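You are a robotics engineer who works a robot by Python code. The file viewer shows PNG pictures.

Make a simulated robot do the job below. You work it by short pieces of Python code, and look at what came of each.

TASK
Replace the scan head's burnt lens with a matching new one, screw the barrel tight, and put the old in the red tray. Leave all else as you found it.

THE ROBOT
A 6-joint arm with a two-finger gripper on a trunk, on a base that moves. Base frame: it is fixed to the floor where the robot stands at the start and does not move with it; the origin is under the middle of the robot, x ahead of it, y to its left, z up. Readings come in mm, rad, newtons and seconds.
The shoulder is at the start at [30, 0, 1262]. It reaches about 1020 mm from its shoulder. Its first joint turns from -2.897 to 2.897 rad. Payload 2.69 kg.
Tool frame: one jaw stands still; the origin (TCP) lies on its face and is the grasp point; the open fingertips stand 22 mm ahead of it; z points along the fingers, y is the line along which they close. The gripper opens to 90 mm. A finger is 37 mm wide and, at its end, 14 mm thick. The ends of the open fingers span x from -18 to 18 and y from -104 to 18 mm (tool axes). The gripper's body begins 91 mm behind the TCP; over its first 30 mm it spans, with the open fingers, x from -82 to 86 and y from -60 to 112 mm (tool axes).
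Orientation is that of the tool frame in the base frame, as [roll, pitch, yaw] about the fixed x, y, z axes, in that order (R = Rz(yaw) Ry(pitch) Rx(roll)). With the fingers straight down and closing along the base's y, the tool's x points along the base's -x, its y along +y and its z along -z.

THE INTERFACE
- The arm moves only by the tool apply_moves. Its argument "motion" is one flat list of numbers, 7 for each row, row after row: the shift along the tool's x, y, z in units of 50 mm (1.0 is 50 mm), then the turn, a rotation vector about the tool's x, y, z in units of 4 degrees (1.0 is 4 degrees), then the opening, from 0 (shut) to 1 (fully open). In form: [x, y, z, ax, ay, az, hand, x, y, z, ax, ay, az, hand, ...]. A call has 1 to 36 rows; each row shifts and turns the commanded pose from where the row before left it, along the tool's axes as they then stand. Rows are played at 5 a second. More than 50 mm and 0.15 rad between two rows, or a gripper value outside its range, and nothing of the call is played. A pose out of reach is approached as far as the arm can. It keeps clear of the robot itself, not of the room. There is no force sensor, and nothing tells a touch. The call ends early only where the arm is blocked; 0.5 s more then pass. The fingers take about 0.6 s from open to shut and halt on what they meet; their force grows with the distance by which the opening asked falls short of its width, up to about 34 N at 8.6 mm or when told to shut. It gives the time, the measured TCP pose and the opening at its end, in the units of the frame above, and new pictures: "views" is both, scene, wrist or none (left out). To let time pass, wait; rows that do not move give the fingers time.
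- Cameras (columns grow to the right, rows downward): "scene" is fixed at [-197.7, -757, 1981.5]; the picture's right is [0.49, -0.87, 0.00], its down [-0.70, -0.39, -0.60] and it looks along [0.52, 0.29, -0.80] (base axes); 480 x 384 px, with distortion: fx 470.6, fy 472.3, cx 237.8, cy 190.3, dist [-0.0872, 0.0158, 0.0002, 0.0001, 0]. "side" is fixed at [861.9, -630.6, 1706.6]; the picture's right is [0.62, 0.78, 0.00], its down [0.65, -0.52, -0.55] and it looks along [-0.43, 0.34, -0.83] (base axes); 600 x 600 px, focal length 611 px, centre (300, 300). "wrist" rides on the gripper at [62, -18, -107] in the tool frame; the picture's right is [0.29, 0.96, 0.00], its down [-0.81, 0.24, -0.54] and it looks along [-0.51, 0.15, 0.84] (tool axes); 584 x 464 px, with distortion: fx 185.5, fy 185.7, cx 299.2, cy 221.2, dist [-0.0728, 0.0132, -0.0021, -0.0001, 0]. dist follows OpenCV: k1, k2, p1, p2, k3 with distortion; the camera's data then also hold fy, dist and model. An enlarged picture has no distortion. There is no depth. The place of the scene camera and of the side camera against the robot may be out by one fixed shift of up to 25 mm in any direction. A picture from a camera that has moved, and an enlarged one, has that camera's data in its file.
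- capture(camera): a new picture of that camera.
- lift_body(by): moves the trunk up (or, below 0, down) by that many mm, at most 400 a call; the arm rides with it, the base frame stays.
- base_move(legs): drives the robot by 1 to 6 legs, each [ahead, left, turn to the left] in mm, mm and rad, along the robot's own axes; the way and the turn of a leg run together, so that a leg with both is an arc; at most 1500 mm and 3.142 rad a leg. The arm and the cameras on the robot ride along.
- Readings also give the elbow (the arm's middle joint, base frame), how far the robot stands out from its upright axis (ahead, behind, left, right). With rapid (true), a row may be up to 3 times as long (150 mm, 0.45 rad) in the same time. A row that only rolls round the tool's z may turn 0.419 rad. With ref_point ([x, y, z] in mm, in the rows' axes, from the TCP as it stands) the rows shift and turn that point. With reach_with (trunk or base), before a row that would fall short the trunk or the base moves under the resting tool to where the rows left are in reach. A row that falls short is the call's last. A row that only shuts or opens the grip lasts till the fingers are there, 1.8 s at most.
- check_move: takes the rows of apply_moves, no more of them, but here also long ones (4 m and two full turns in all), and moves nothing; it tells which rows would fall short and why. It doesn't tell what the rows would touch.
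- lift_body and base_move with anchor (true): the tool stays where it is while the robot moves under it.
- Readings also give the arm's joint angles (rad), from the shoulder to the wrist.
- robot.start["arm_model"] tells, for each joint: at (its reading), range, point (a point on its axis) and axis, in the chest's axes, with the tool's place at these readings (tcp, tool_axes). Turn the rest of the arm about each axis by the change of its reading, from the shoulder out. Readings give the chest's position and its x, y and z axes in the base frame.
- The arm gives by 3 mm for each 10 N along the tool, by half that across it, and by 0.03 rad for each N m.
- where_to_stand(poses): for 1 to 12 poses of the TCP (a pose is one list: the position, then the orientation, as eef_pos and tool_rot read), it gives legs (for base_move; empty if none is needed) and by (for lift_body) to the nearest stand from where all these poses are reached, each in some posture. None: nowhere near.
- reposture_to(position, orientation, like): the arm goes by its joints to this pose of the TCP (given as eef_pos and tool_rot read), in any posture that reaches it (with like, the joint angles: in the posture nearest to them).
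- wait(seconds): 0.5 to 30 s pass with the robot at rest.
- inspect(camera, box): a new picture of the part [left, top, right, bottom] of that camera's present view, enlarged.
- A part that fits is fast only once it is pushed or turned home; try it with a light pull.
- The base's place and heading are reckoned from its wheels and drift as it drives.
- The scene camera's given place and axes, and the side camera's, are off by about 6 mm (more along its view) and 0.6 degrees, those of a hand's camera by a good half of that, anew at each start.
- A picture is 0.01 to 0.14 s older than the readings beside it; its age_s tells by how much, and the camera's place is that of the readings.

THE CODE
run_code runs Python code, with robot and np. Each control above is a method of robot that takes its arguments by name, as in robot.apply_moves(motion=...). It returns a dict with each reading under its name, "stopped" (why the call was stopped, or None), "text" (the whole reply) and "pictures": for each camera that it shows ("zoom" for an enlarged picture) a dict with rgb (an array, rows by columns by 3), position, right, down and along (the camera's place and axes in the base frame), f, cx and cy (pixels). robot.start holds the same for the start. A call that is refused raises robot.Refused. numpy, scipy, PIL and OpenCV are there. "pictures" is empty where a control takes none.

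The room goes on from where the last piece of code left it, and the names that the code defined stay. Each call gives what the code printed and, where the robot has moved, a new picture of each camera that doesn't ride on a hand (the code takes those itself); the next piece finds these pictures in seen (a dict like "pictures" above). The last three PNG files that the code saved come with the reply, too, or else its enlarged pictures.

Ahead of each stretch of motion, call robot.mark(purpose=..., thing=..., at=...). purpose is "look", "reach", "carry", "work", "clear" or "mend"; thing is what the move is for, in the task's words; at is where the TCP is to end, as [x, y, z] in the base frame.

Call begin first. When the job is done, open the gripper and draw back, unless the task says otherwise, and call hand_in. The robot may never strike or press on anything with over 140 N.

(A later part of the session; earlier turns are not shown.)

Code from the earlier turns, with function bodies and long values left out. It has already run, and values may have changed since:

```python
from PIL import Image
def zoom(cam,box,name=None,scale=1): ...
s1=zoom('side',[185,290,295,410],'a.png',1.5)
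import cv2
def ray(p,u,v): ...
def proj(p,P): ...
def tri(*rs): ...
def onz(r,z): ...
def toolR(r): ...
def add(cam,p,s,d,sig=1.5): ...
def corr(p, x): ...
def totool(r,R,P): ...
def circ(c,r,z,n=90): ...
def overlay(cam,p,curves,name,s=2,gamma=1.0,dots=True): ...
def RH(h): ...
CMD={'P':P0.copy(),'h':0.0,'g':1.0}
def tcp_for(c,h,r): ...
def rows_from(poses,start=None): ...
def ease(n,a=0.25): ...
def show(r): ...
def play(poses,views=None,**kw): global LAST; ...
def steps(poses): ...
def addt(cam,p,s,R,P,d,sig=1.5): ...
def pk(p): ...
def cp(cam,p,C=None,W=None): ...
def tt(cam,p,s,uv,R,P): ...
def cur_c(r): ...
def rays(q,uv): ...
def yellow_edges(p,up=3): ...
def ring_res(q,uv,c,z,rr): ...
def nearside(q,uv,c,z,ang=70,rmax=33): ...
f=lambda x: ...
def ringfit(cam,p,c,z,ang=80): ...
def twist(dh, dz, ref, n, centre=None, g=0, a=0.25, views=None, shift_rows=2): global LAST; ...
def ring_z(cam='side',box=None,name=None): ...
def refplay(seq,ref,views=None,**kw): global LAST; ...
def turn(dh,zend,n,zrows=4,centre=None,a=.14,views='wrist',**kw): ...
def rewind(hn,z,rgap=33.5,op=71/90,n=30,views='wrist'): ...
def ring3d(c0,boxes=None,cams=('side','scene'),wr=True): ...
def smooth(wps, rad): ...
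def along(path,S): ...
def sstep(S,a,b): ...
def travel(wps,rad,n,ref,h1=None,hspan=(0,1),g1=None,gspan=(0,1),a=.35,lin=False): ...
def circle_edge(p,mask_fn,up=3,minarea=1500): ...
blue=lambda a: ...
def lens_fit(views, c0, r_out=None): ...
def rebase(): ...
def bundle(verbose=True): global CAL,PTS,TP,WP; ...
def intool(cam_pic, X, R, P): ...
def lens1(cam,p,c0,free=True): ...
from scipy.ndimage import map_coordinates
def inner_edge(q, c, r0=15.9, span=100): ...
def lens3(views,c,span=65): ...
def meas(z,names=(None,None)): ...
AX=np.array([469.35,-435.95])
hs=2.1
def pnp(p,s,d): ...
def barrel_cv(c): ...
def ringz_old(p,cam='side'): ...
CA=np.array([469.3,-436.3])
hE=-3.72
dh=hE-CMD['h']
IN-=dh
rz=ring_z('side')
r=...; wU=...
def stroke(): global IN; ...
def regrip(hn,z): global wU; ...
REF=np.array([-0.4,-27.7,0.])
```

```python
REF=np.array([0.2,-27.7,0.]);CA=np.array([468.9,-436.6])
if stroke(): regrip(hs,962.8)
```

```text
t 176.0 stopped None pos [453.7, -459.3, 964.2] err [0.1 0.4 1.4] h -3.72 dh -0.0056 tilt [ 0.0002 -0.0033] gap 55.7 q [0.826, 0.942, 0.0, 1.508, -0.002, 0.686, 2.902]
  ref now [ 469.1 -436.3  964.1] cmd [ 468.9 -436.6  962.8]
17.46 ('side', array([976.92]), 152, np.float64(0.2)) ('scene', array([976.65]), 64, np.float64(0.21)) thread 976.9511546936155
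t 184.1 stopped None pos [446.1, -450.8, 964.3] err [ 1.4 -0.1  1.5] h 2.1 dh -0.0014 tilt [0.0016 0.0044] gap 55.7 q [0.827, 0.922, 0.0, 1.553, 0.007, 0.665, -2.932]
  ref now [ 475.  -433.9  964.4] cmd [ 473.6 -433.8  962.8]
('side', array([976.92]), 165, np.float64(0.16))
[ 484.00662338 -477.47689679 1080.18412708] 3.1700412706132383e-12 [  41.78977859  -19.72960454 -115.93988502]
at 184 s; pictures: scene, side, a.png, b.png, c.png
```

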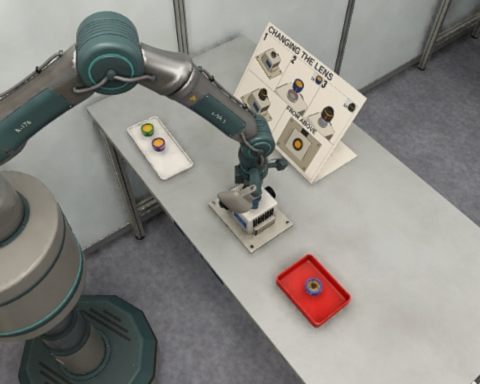

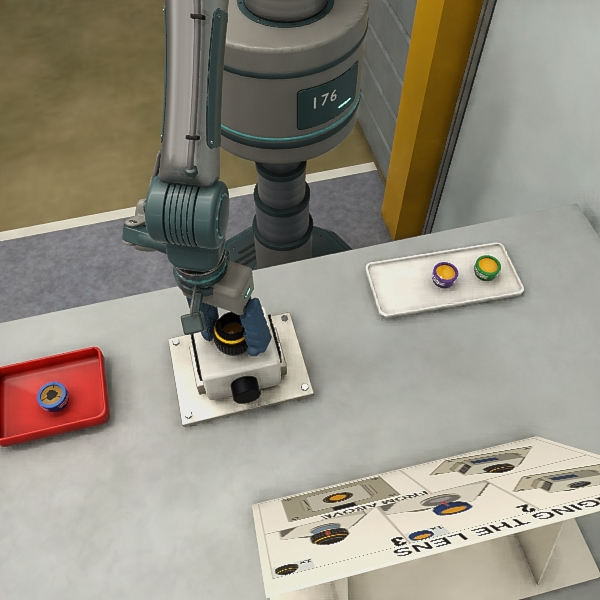

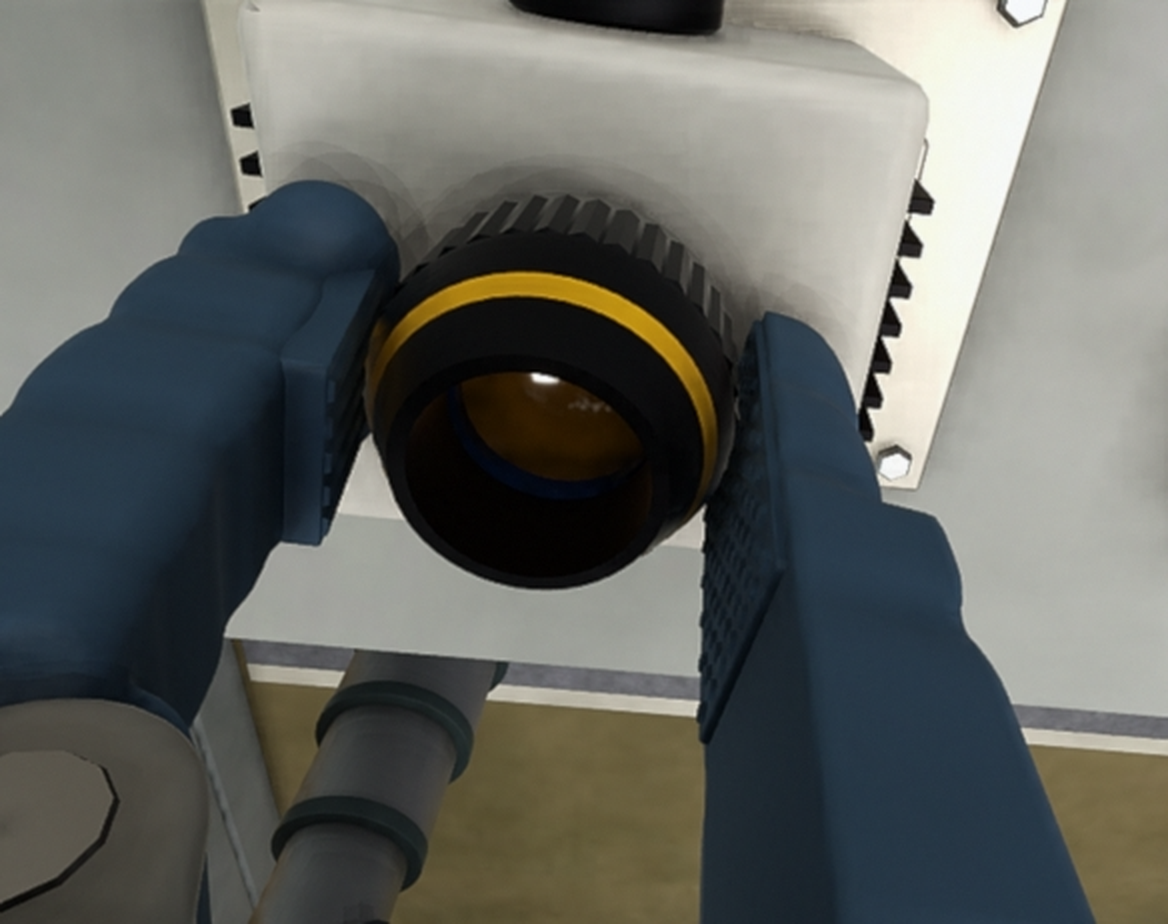

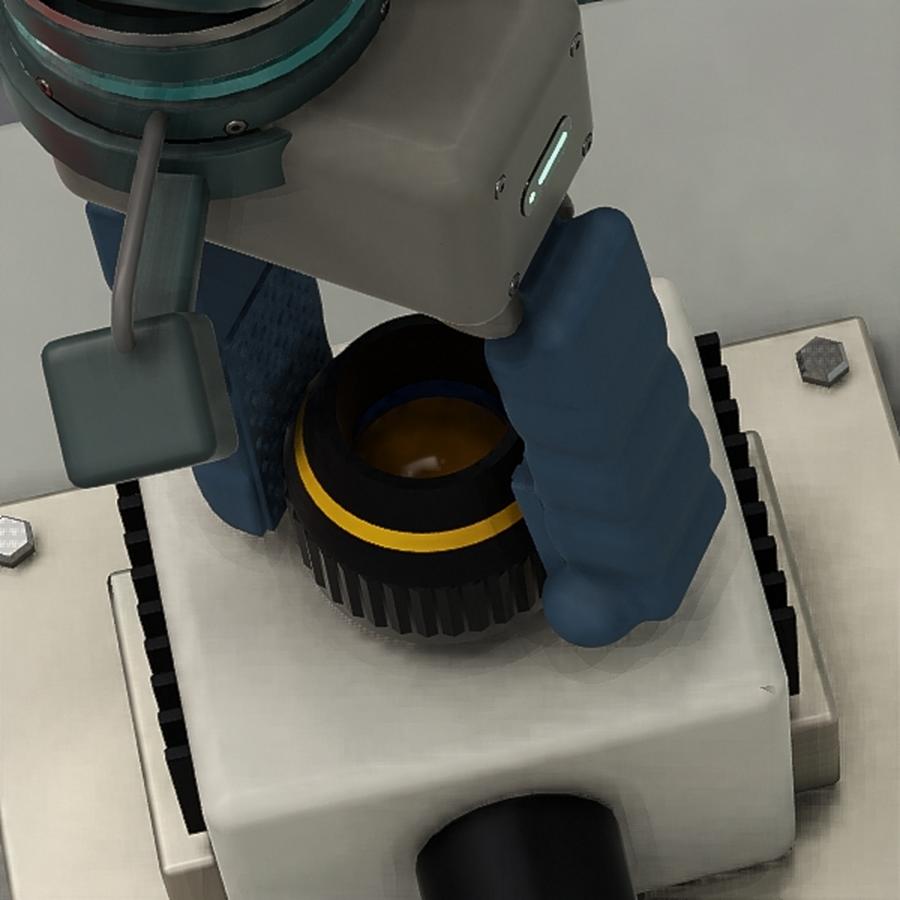

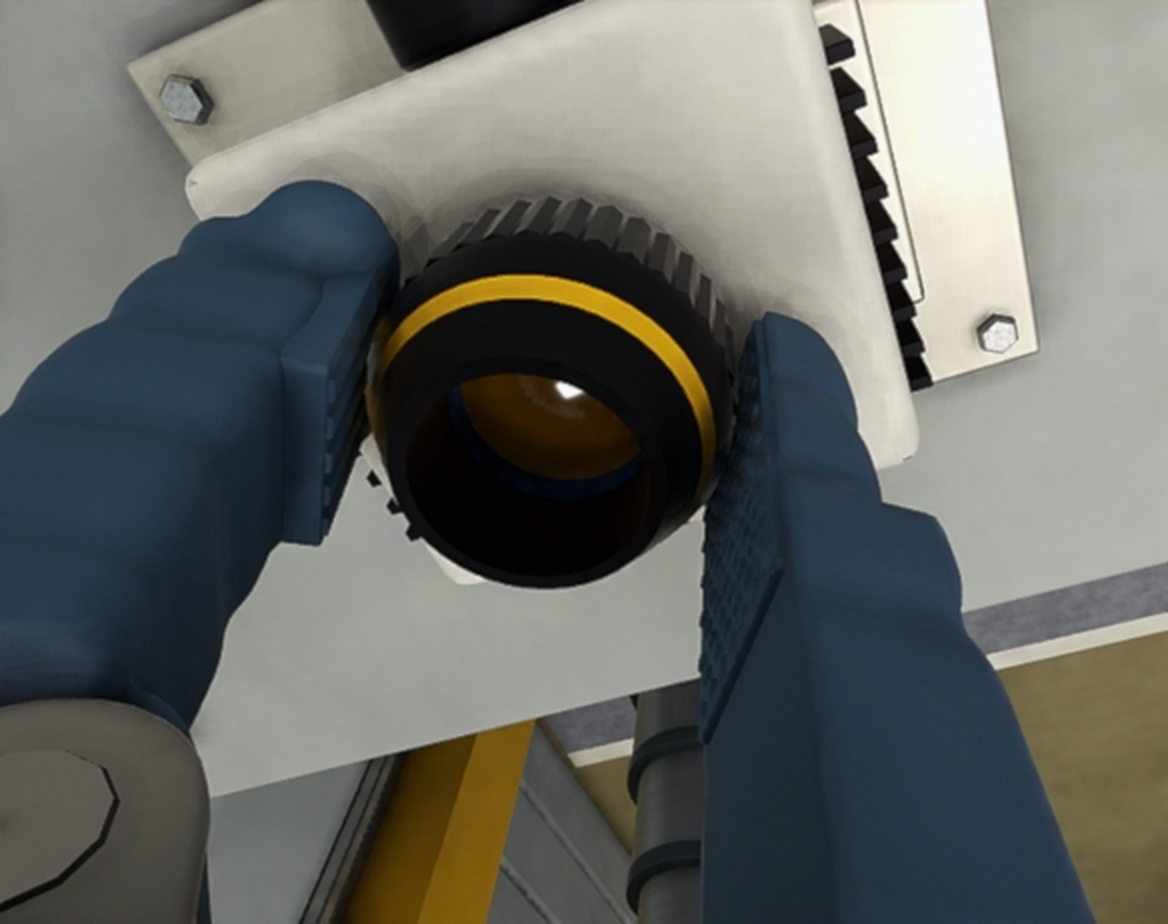

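```python
REF=np.array([-0.2,-27.7,0.])
if stroke(): regrip(-0.9,961.5)
```

```text
t 191.6 stopped None pos [453.6, -459.9, 964.0] err [-0.3  0.   2.1] h -3.72 dh 0.0004 tilt [ 0.0039 -0.0032] gap 55.7 q [0.826, 0.942, 0.0, 1.508, 0.003, 0.682, 2.892]
  ref now [ 468.6 -436.6  964. ] cmd [ 468.9 -436.6  961.9]
23.28 ('side', array([976.01]), 152, np.float64(0.18)) ('scene', array([975.81]), 68, np.float64(0.21)) thread 976.0248729248207
t 196.3 stopped None pos [491.3, -419.2, 963.9] err [ 0.5 -0.   2.4] h -0.9 dh 0.0024 tilt [-0.0017  0.0012] gap 54.8 q [0.737, 0.937, 0.0, 1.517, -0.005, 0.684, 0.162]
  ref now [ 465.1 -440.1  963.9] cmd [ 464.6 -440.   961.5]
('side', array([976.01]), 166, np.float64(0.16))
[ 470.06193687 -435.69761256  974.73202754] 0.08586250337548054 [  0.36516734 -26.89709227 -10.81538011]
at 196 s; pictures: scene, side, a.png, b.png, c.png
```

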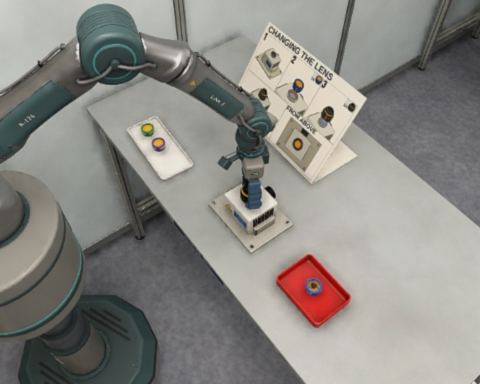

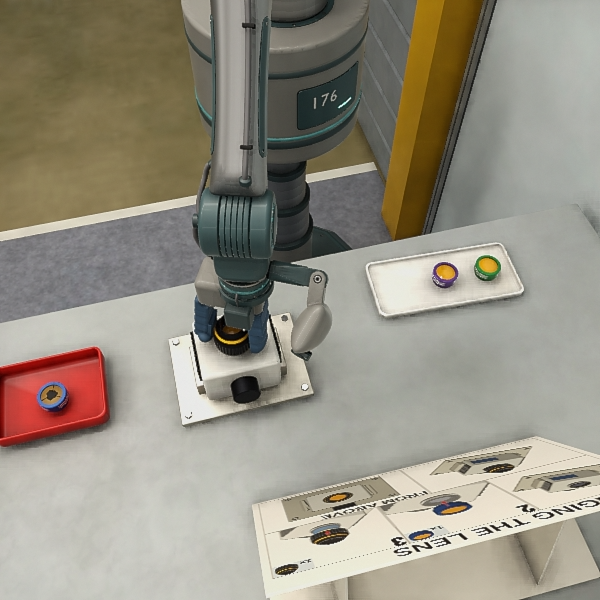

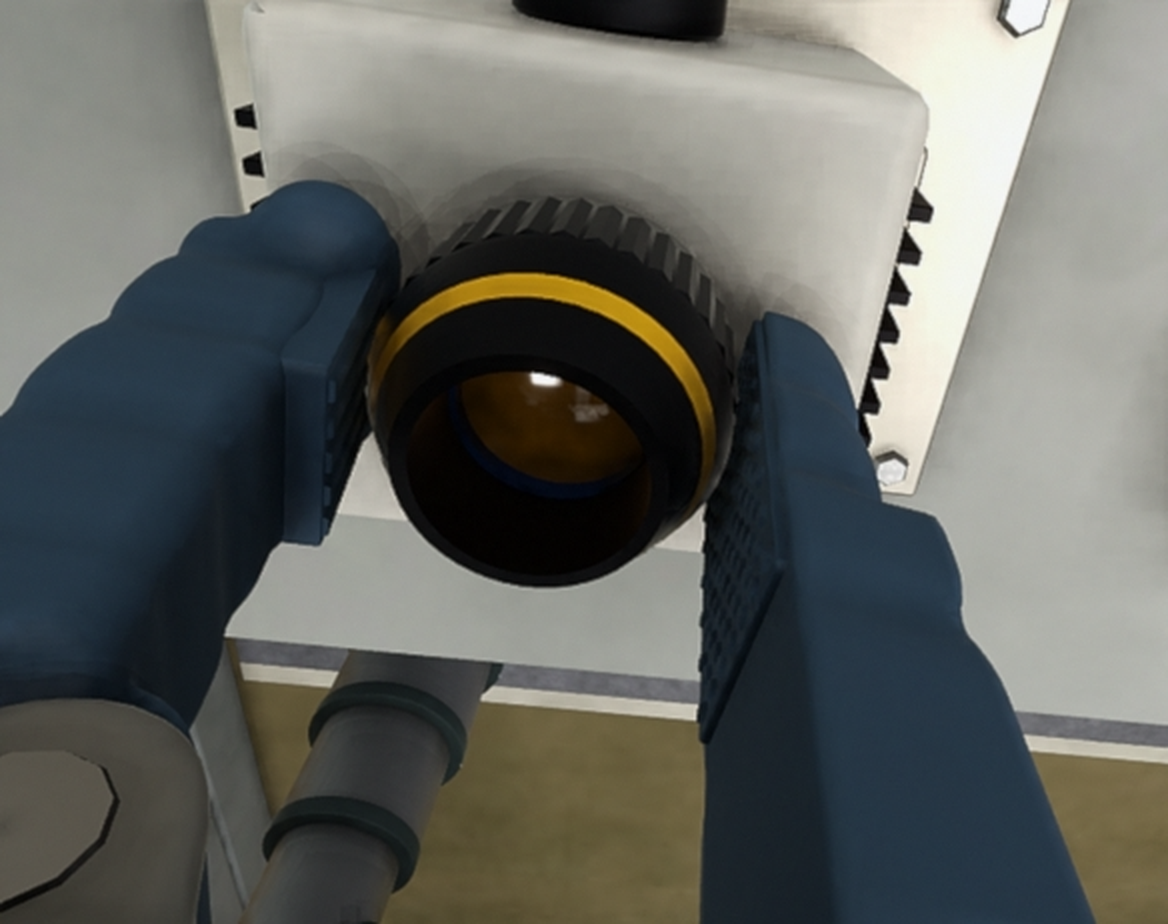

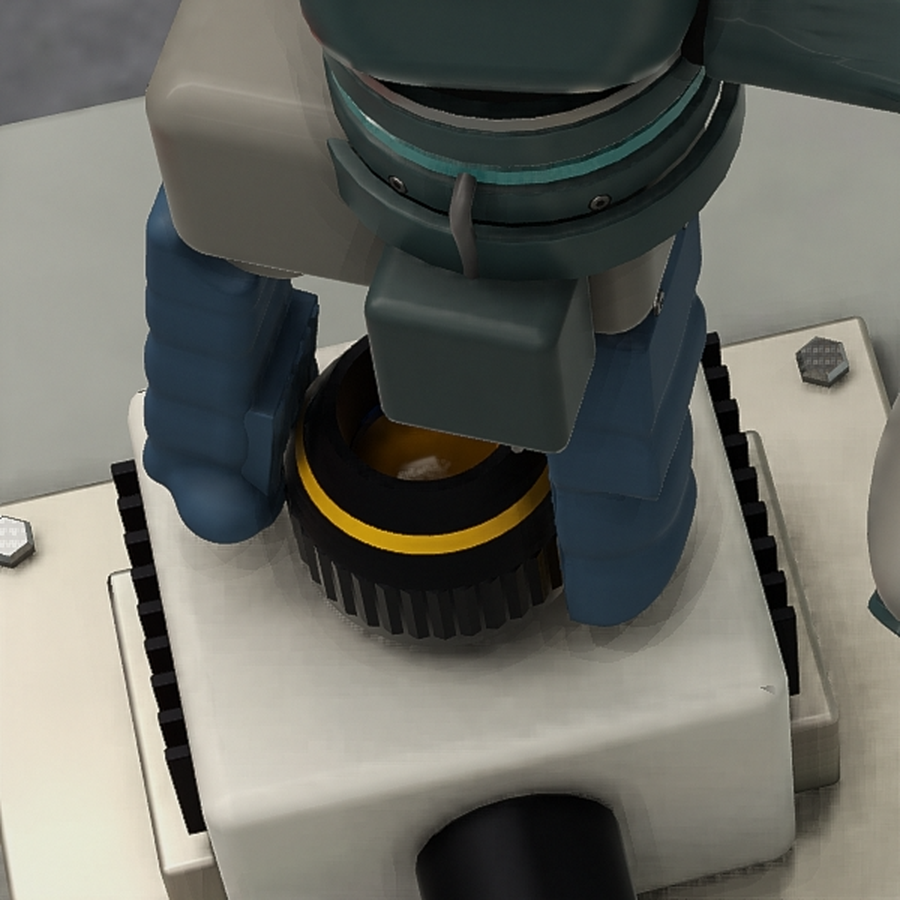

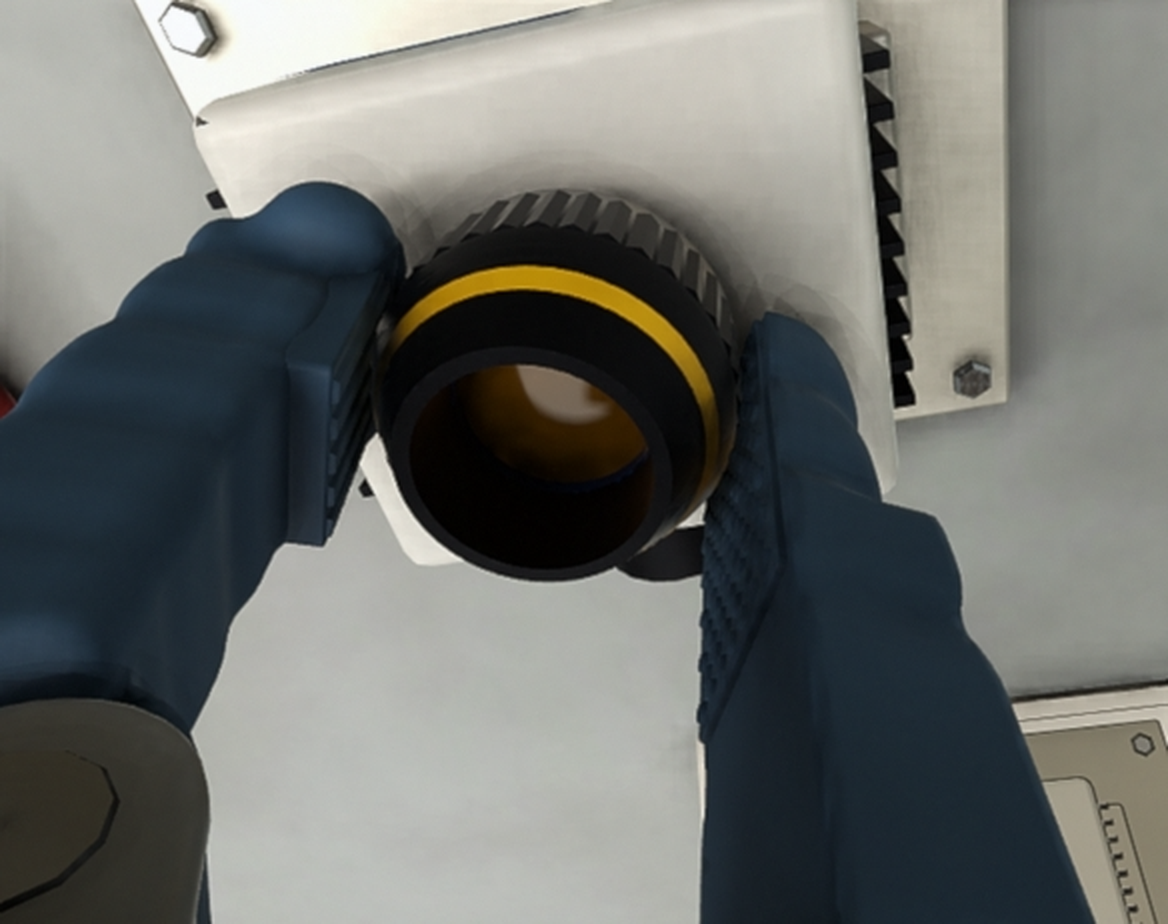

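```python
REF=np.array([0.3,-27.5,0.])
def ribs(tag):
    w=zoom('wrist',[215,140,315,210]);s=zoom('side',[205,320,262,370]);c=zoom('scene',[235,182,270,210])
    RB_.append((tag,w['rgb'],s['rgb'],c['rgb']))
def ribsheet(name,idx):
    rows=[]
    for i in idx:
        t,*ims=RB_[i];ims=[cv2.resize((255*(im/255.)**.55).astype(np.uint8),(int(330*im.shape[1]/im.shape[0]),330),interpolation=cv2.INTER_AREA) for im in ims]
        row=np.ascontiguousarray(np.concatenate(ims,1));cv2.putText(row,str(t),(5,25),0,.8,(255,0,0),2);rows.append(row)
    Image.fromarray(np.concatenate(rows,0)).save(name)
RB_=[];ribs(round(IN,2))
robot.mark(purpose='work',thing='barrel',at=[float(x) for x in np.r_[AX,963]-RH(-2.9)@REF])
r=turn(-1.75,961.3,14,zrows=6,a=.15);IN+=1.75;ribs(round(IN,2));print(ring_z('side'),ring_z('scene'))
ribsheet('a.png',[0,1])
```

```text
t 199.5 stopped None pos [483.0, -459.2, 963.9] err [1.4 1.8 2.6] h -2.65 dh -0.0036 tilt [0.0028 0.0033] gap 54.8 q [0.798, 0.981, 0.0, 1.419, 0.007, 0.738, 1.85]
  ref now [ 470.4 -434.8  963.9] cmd [ 468.9 -436.6  961.3]
('side', array([975.73]), 136, np.float64(0.14)) ('scene', array([975.45]), 93, np.float64(0.16))
at 199 s; pictures: scene, side, a.png
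```

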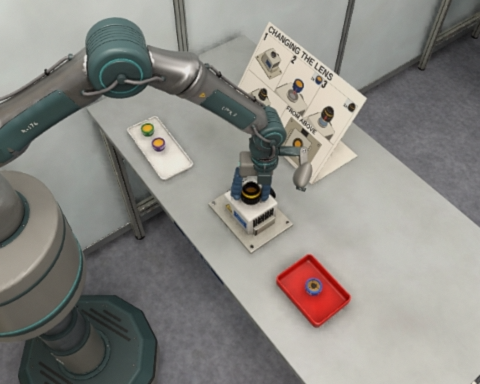

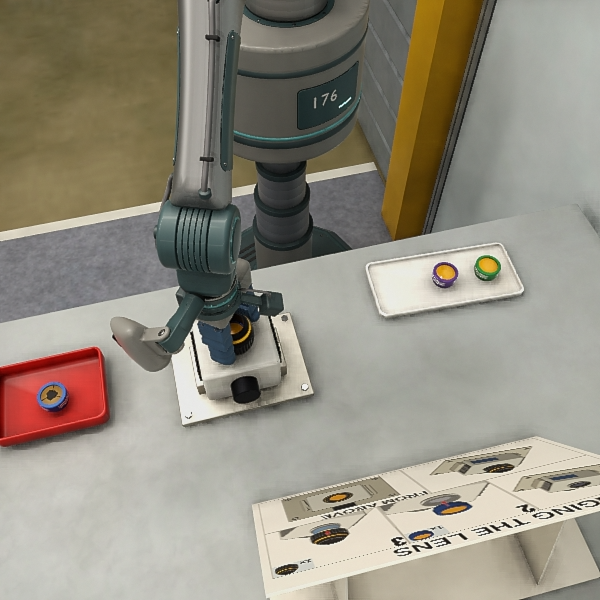

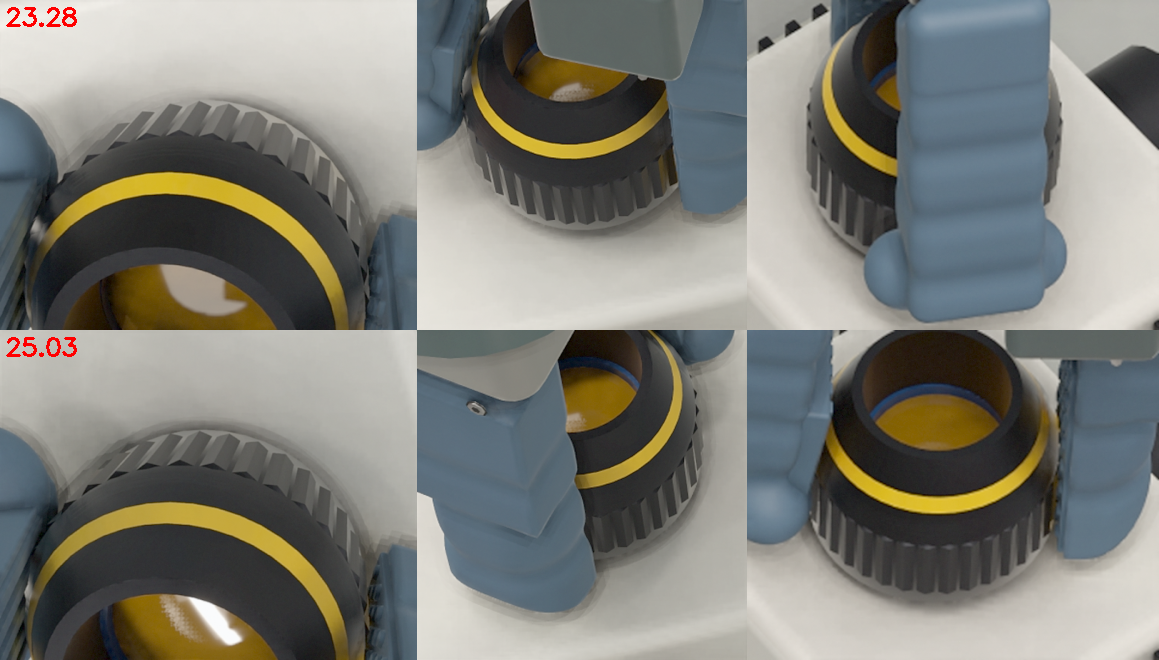

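```python
r=turn(-0.24,961.3,5,a=.25);IN+=.24;ribs(round(IN,2));print(ring_z('side'),ring_z('scene'))
ribsheet('a.png',[1,2])
```

```text
t 200.7 stopped None pos [476.8, -461.3, 964.7] err [1.3 2.  3.4] h -2.89 dh 0.0044 tilt [ 0.0011 -0.0003] gap 54.8 q [0.805, 0.976, 0.0, 1.433, 0.003, 0.73, 2.077]
  ref now [ 470.1 -434.6  964.7] cmd [ 468.9 -436.6  961.3]
('side', array([975.67]), 160, np.float64(0.15)) ('scene', array([975.44]), 90, np.float64(0.17))
at 201 s; pictures: scene, side, a.png
```

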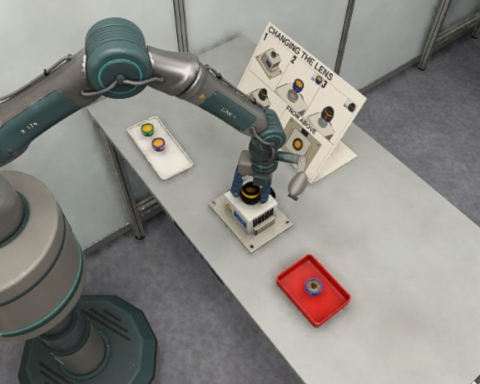

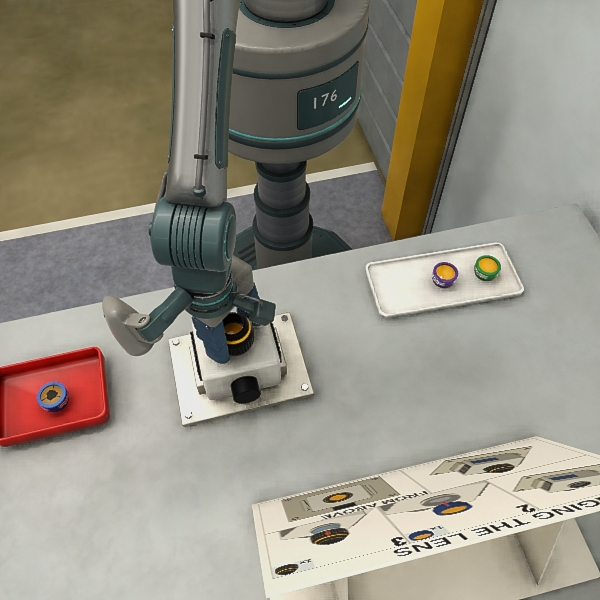

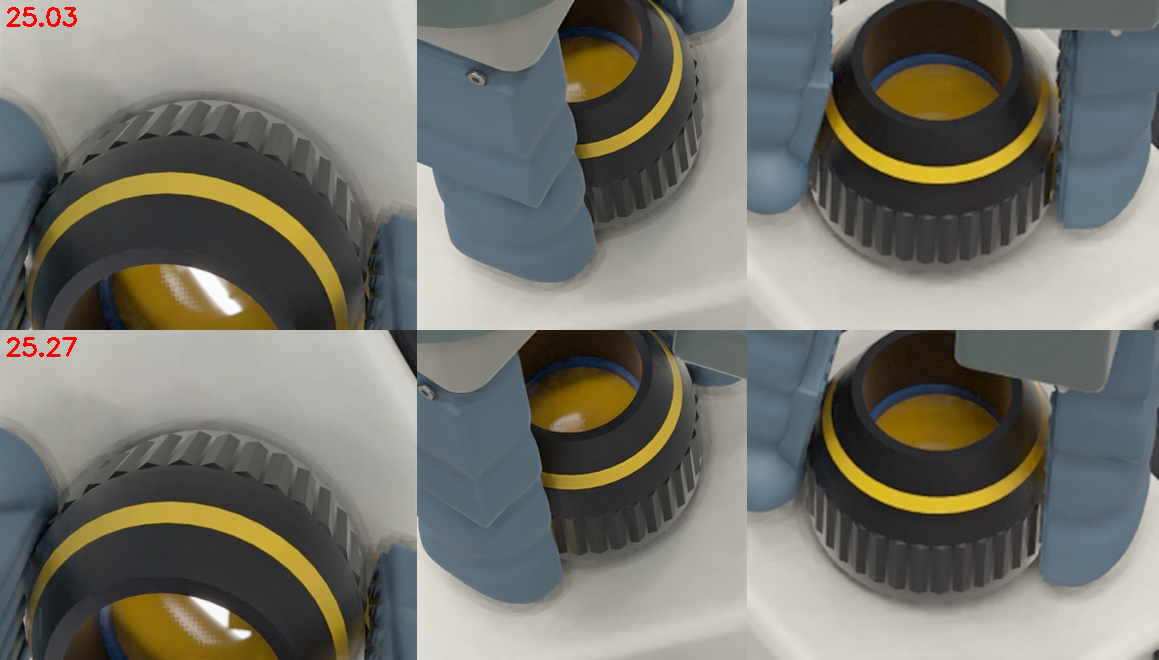

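```python
robot.mark(purpose='work',thing='barrel',at=[float(x) for x in np.r_[AX,963]-RH(CMD['h']-.24)@REF])
r=turn(-0.24,961.5,5,a=.25);IN+=.24;ribs(round(IN,2));print(ring_z('side'),ring_z('scene'))
ribsheet('a.png',[1,2,3])
```

```text
t 201.9 stopped None pos [471.1, -462.4, 963.1] err [2.2 1.7 1.6] h -3.13 dh 0.0204 tilt [ 0.0031 -0.0025] gap 54.8 q [0.813, 0.965, 0.0, 1.454, 0.003, 0.714, 2.292]
  ref now [ 470.5 -434.9  963. ] cmd [ 468.9 -436.6  961.5]
('side', array([975.65]), 143, np.float64(0.18)) ('scene', array([975.44]), 87, np.float64(0.18))
at 202 s; pictures: scene, side, a.png
```

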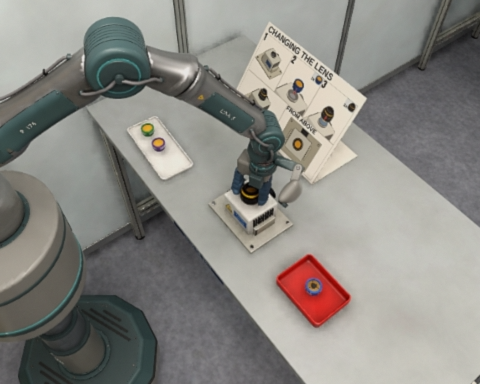

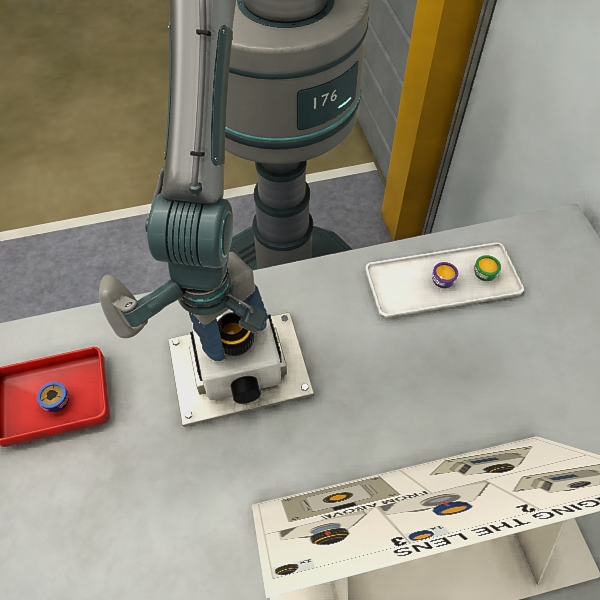

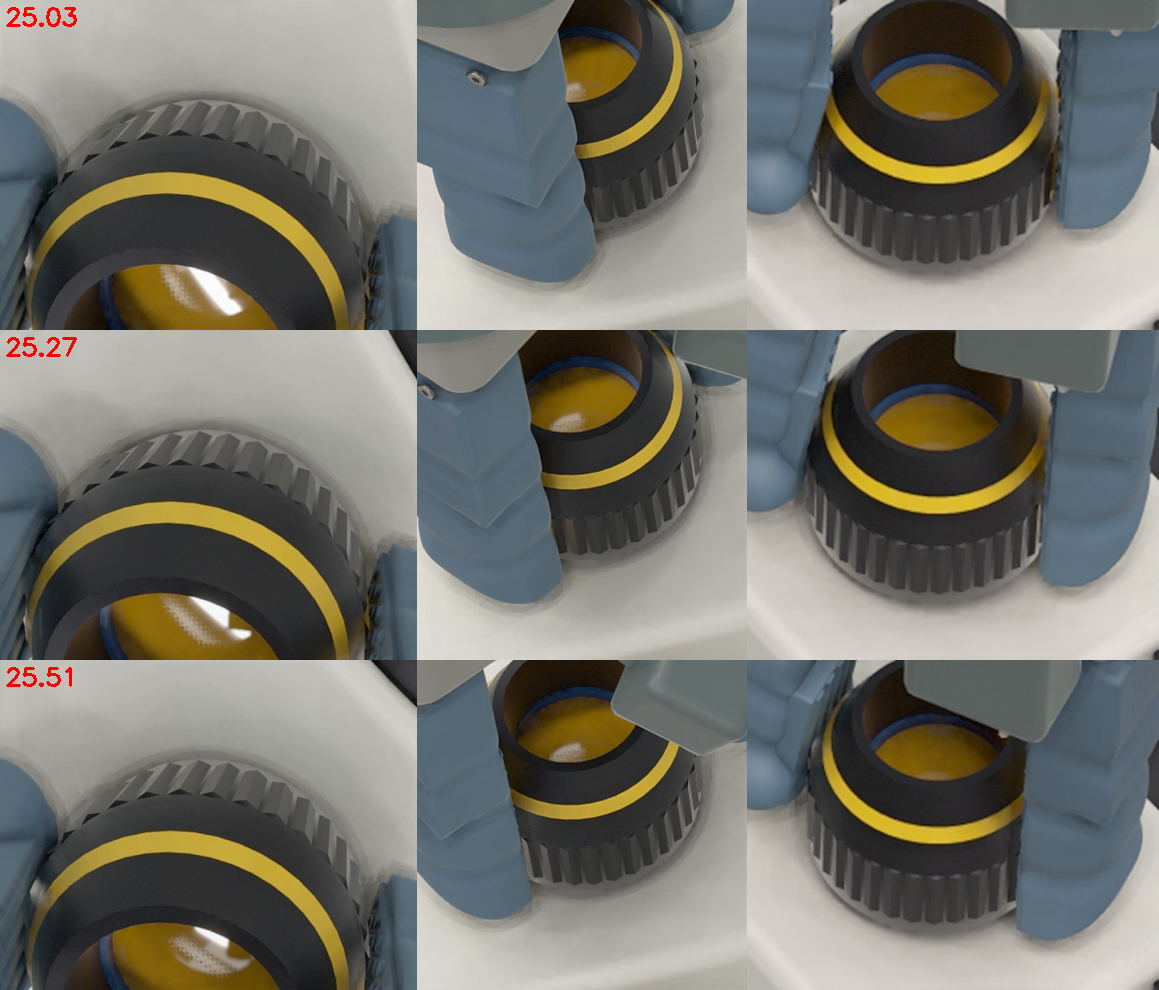

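```python
def ribphase(cam,p,a0,a1,zr=975.7,N=None):
    q=cp(cam,p);g=q['rgb'].astype(float).mean(2);A=np.radians(np.arange(a0,a1,.25));prof=0
    for dz in np.arange(-17,-28,-1.):
        X=np.stack([AX[0]+27.8*np.cos(A),AX[1]+27.8*np.sin(A),np.full(len(A),zr+dz)],1);uv=proj(q,X);prof=prof+map_coordinates(g,[uv[:,1],uv[:,0]],order=1)
    prof=np.log(prof);prof=(prof-np.polyval(np.polyfit(A,prof,2),A))*np.hanning(len(A))
    if N is None: return sorted([(round(abs((prof*np.exp(-1j*n*A)).sum()),1),n) for n in range(24,60)])[-3:]
    z=(prof*np.exp(-1j*N*A)).sum();return round(float(-np.angle(z)/N),4),round(abs(z),1)
print(ribphase('side',s1,-75,25))
pa=zoom('side',[205,320,262,370]);pb=zoom('scene',[235,182,270,210])
robot.mark(purpose='work',thing='barrel',at=[float(x) for x in np.r_[AX,963]-RH(CMD['h']-.1)@REF])
r=turn(-0.10,961.5,3,a=.25);IN+=.1;ribs(round(IN,2));print(ring_z('side'),ring_z('scene'))
pc=zoom('side',[205,320,262,370]);pd=zoom('scene',[235,182,270,210])
N=ribphase('side',s1,-75,25)[-1][1]
print(N,'side',ribphase('side',pa,-35,25,N=N),ribphase('side',pc,-35,25,N=N),'scene',ribphase('scene',pb,165,225,N=N),ribphase('scene',pd,165,225,N=N))
ribsheet('a.png',[3,4])
```

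```text
[(np.float64(15.2), 32), (np.float64(16.0), 39), (np.float64(16.1), 38)]
t 203.1 stopped None pos [465.6, -462.3, 964.7] err [-0.6  1.7  3.2] h -3.23 dh 0.0174 tilt [ 0.0006 -0.0056] gap 55.2 q [0.815, 0.962, 0.0, 1.463, -0.005, 0.71, 2.403]
  ref now [ 467.9 -434.9  964.5] cmd [ 468.9 -436.6  961.5]
('side', array([975.67]), 137, np.float64(0.19)) ('scene', array([975.45]), 82, np.float64(0.18))
38 side (0.0319, np.float64(14.8)) (0.0022, np.float64(13.3)) scene (-0.0571, np.float64(4.5)) (0.0811, np.float64(5.1))
at 203 s; pictures: scene, side, a.png
```

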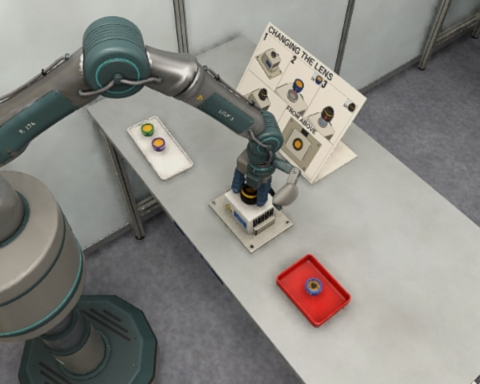

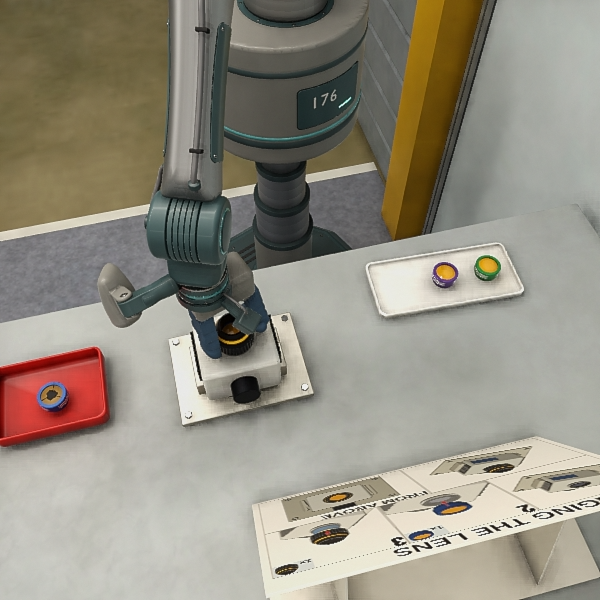

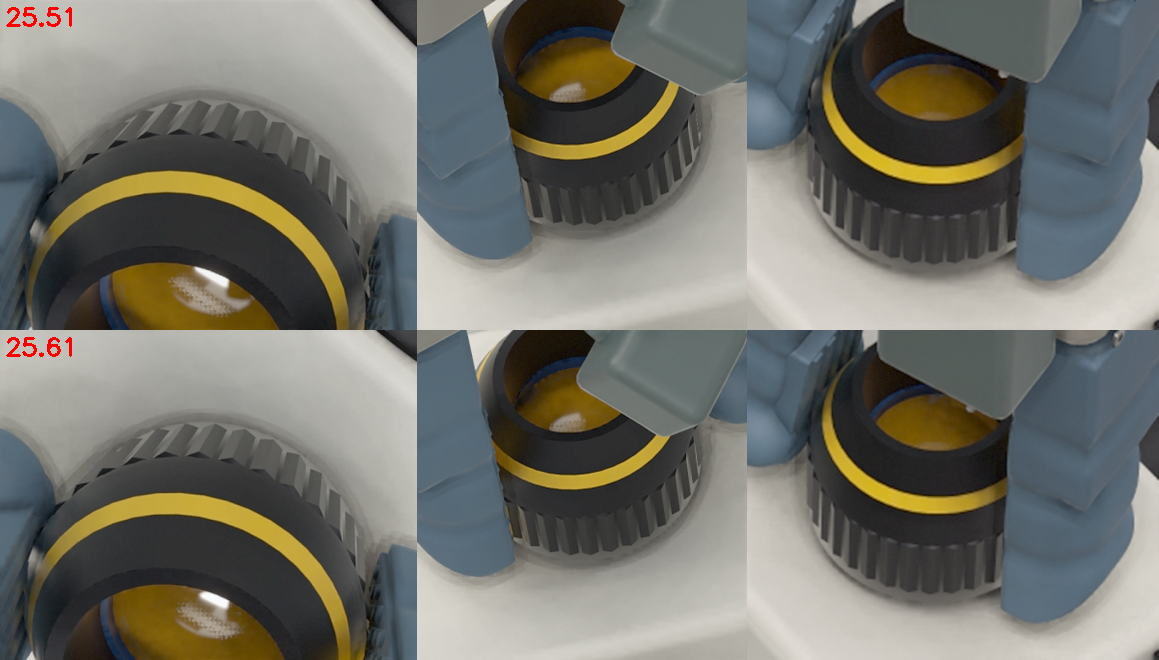

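```python
robot.mark(purpose='work',thing='barrel',at=[float(x) for x in np.r_[AX,963]-RH(CMD['h']-.1)@REF])
REF=np.array([1.2,-27.6,0.])
r=turn(-0.10,961.5,3,zrows=3,a=.25);IN+=.1;ribs(round(IN,2));print(ring_z('side'),ring_z('scene'))
pe=zoom('side',[205,320,262,370]);pf=zoom('scene',[235,182,270,210])
print('side',[ribphase('side',p,-35,25,N=N) for p in (pa,pc,pe)],'scene',[ribphase('scene',p,165,215,N=N) for p in (pb,pd,pf)])
ribsheet('a.png',[4,5])
```

```text
t 203.9 stopped None pos [462.9, -463.8, 964.9] err [ 0.3 -0.3  3.4] h -3.33 dh 0.0174 tilt [-0.001  -0.0055] gap 55.2 q [0.819, 0.956, 0.0, 1.475, -0.003, 0.703, 2.496]
  ref now [ 468.8 -436.8  964.7] cmd [ 468.9 -436.6  961.5]
('side', array([975.68]), 152, np.float64(0.21)) ('scene', array([975.43]), 79, np.float64(0.22))
side [(0.0319, np.float64(14.8)), (0.0022, np.float64(13.3)), (-0.0003, np.float64(13.3))] scene [(-0.0572, np.float64(6.1)), (0.0795, np.float64(6.6)), (0.0775, np.float64(6.6))]
at 204 s; pictures: scene, side, a.png
```

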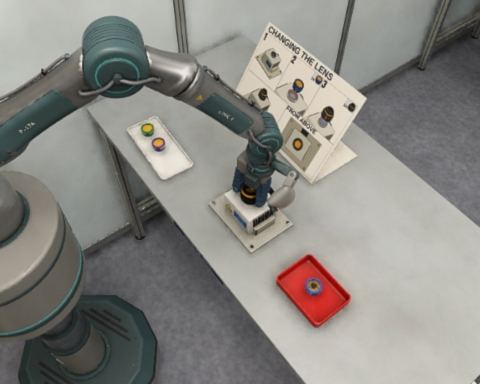

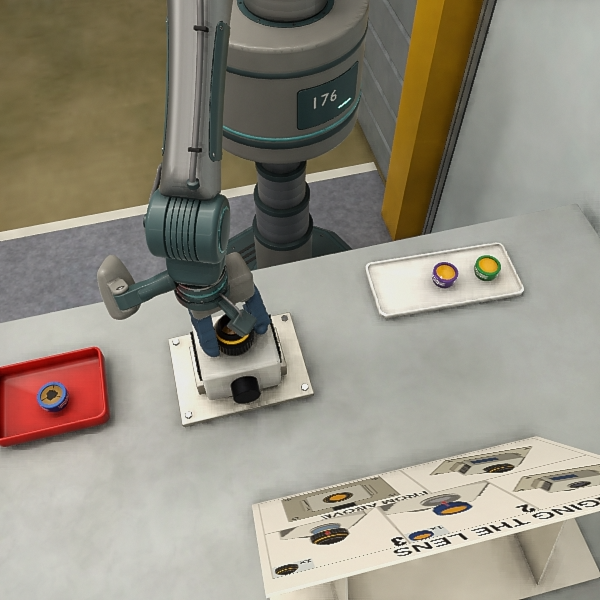

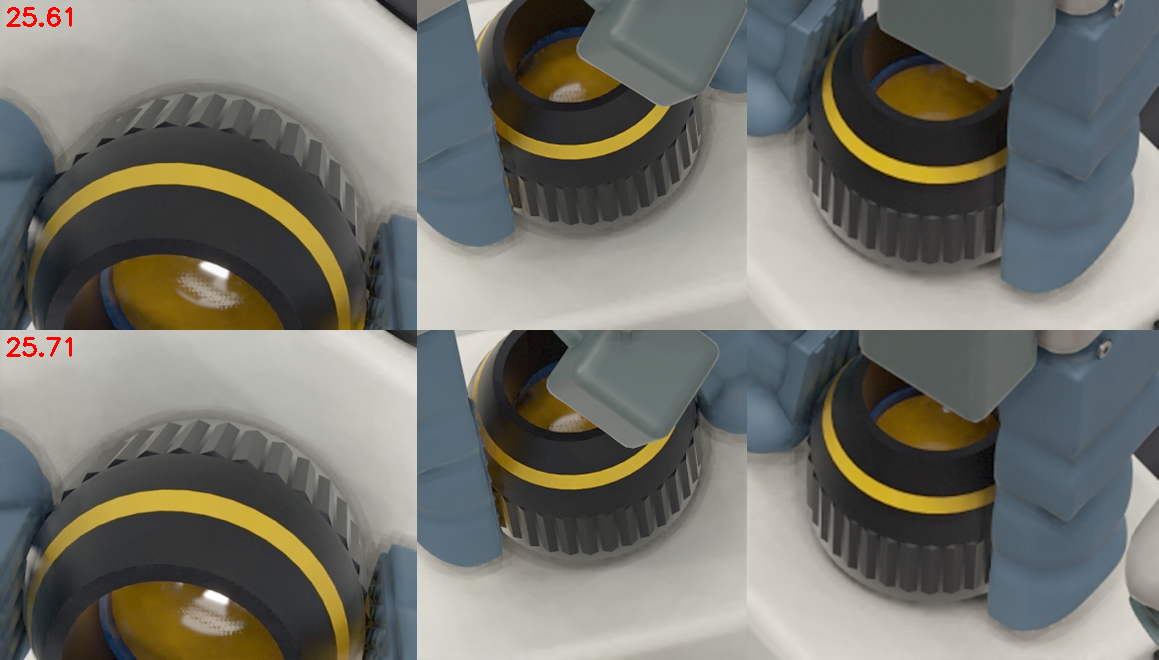

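```python
h=CMD['h'];ty=RH(h)[:,1];P=CMD['P'].copy()
pre=[(P+[0,0,1.5],h,75/90),(P+[0,0,2]+ty*1.5,h,78/90),(P+ty*5+[0,0,5],h,80/90)]
save=dict(CMD);CMD.update(P=pre[-1][0],g=80/90);c0=CMD['P'].copy()
poses=travel([[c0[0],c0[1],1100],[370,-465,1120]],[(85,60)],13,np.zeros(3),g1=1,gspan=(0,.5),a=.42)
CMD.update(save);print(steps(pre+poses))
robot.mark(purpose='clear',thing='barrel',at=[float(x) for x in poses[-1][0]])
r=play(pre+poses,views='wrist')
pg=zoom('side',[205,320,262,370]);print('ribs',ribphase('side',pg,-35,25,N=N),ring_z('side'),'at start',ringz_old(s1))
zoom('side',[185,290,295,410],'a.png',1.5);zoom('side',[360,225,530,335],'b.png',1.3);zoom('scene',[265,245,360,335],'c.png',2);
```

```text
(16, np.float64(27.3), np.float64(0.0))
t 207.4 stopped None pos [369.4, -465.3, 1123.9] err [-0.6 -0.3  3.9] h -3.33 dh 0.0024 tilt [-0.0013 -0.0014] gap 90.1 q [0.939, 0.593, 0.0, 1.681, -0.003, 0.864, 2.389]
ribs (-0.0013, np.float64(11.5)) ('side', array([975.67]), 257, np.float64(0.09)) at start [975.69]
at 207 s; pictures: scene, side, a.png, b.png, c.png
```

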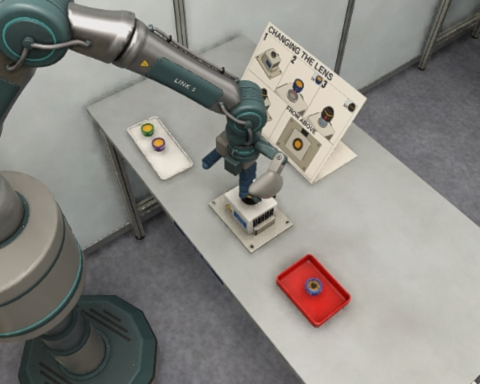

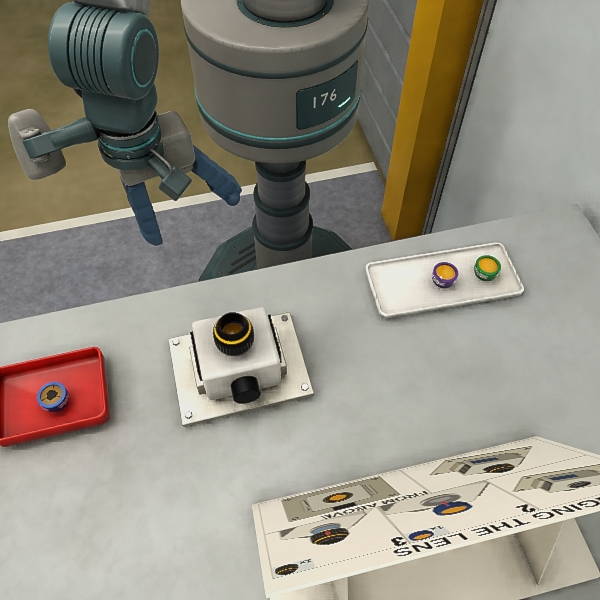

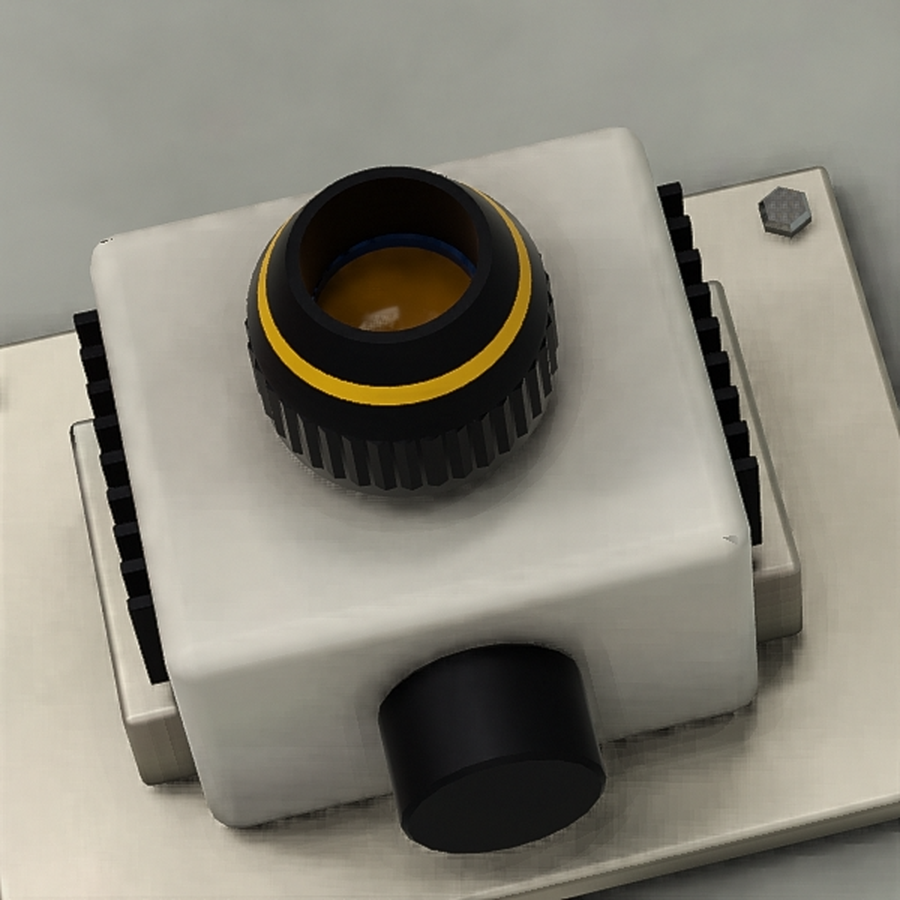

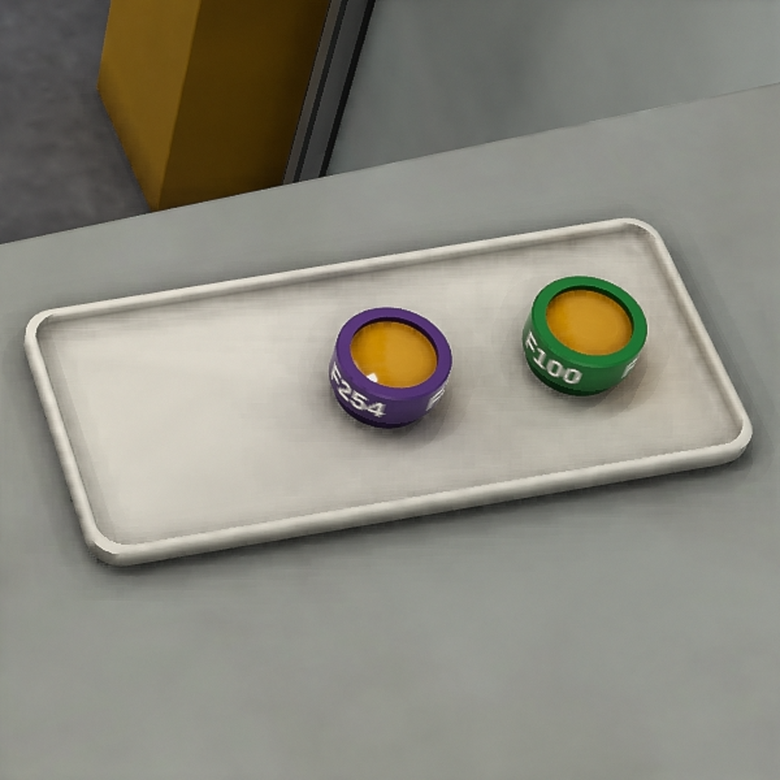

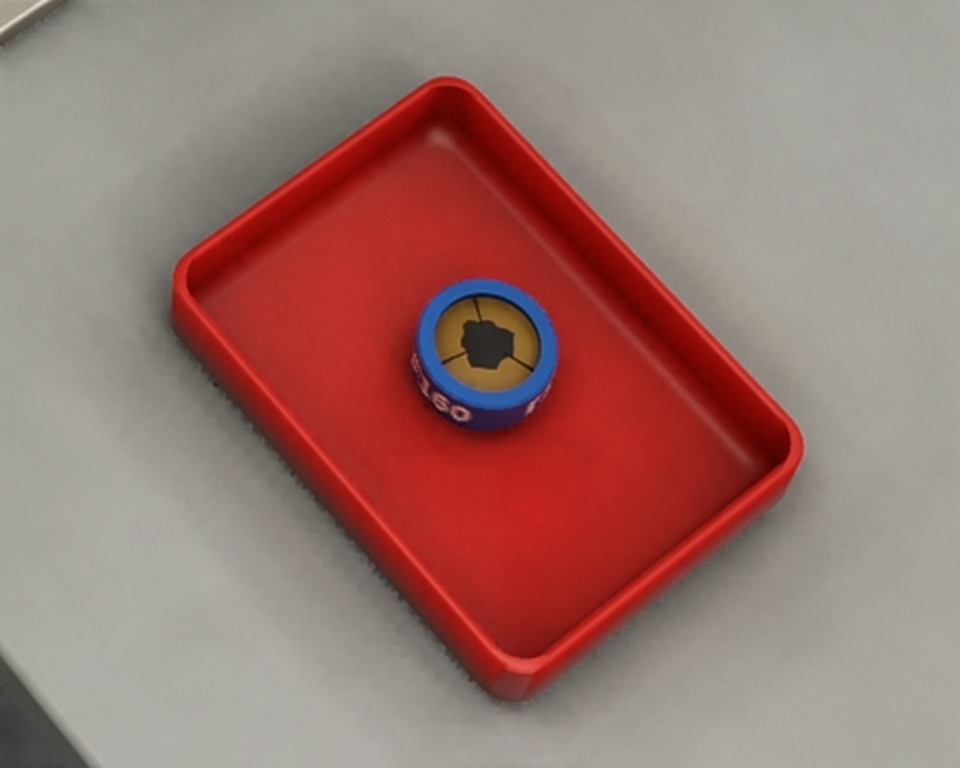

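Request:
hand_in()

```text
Handed in.
```

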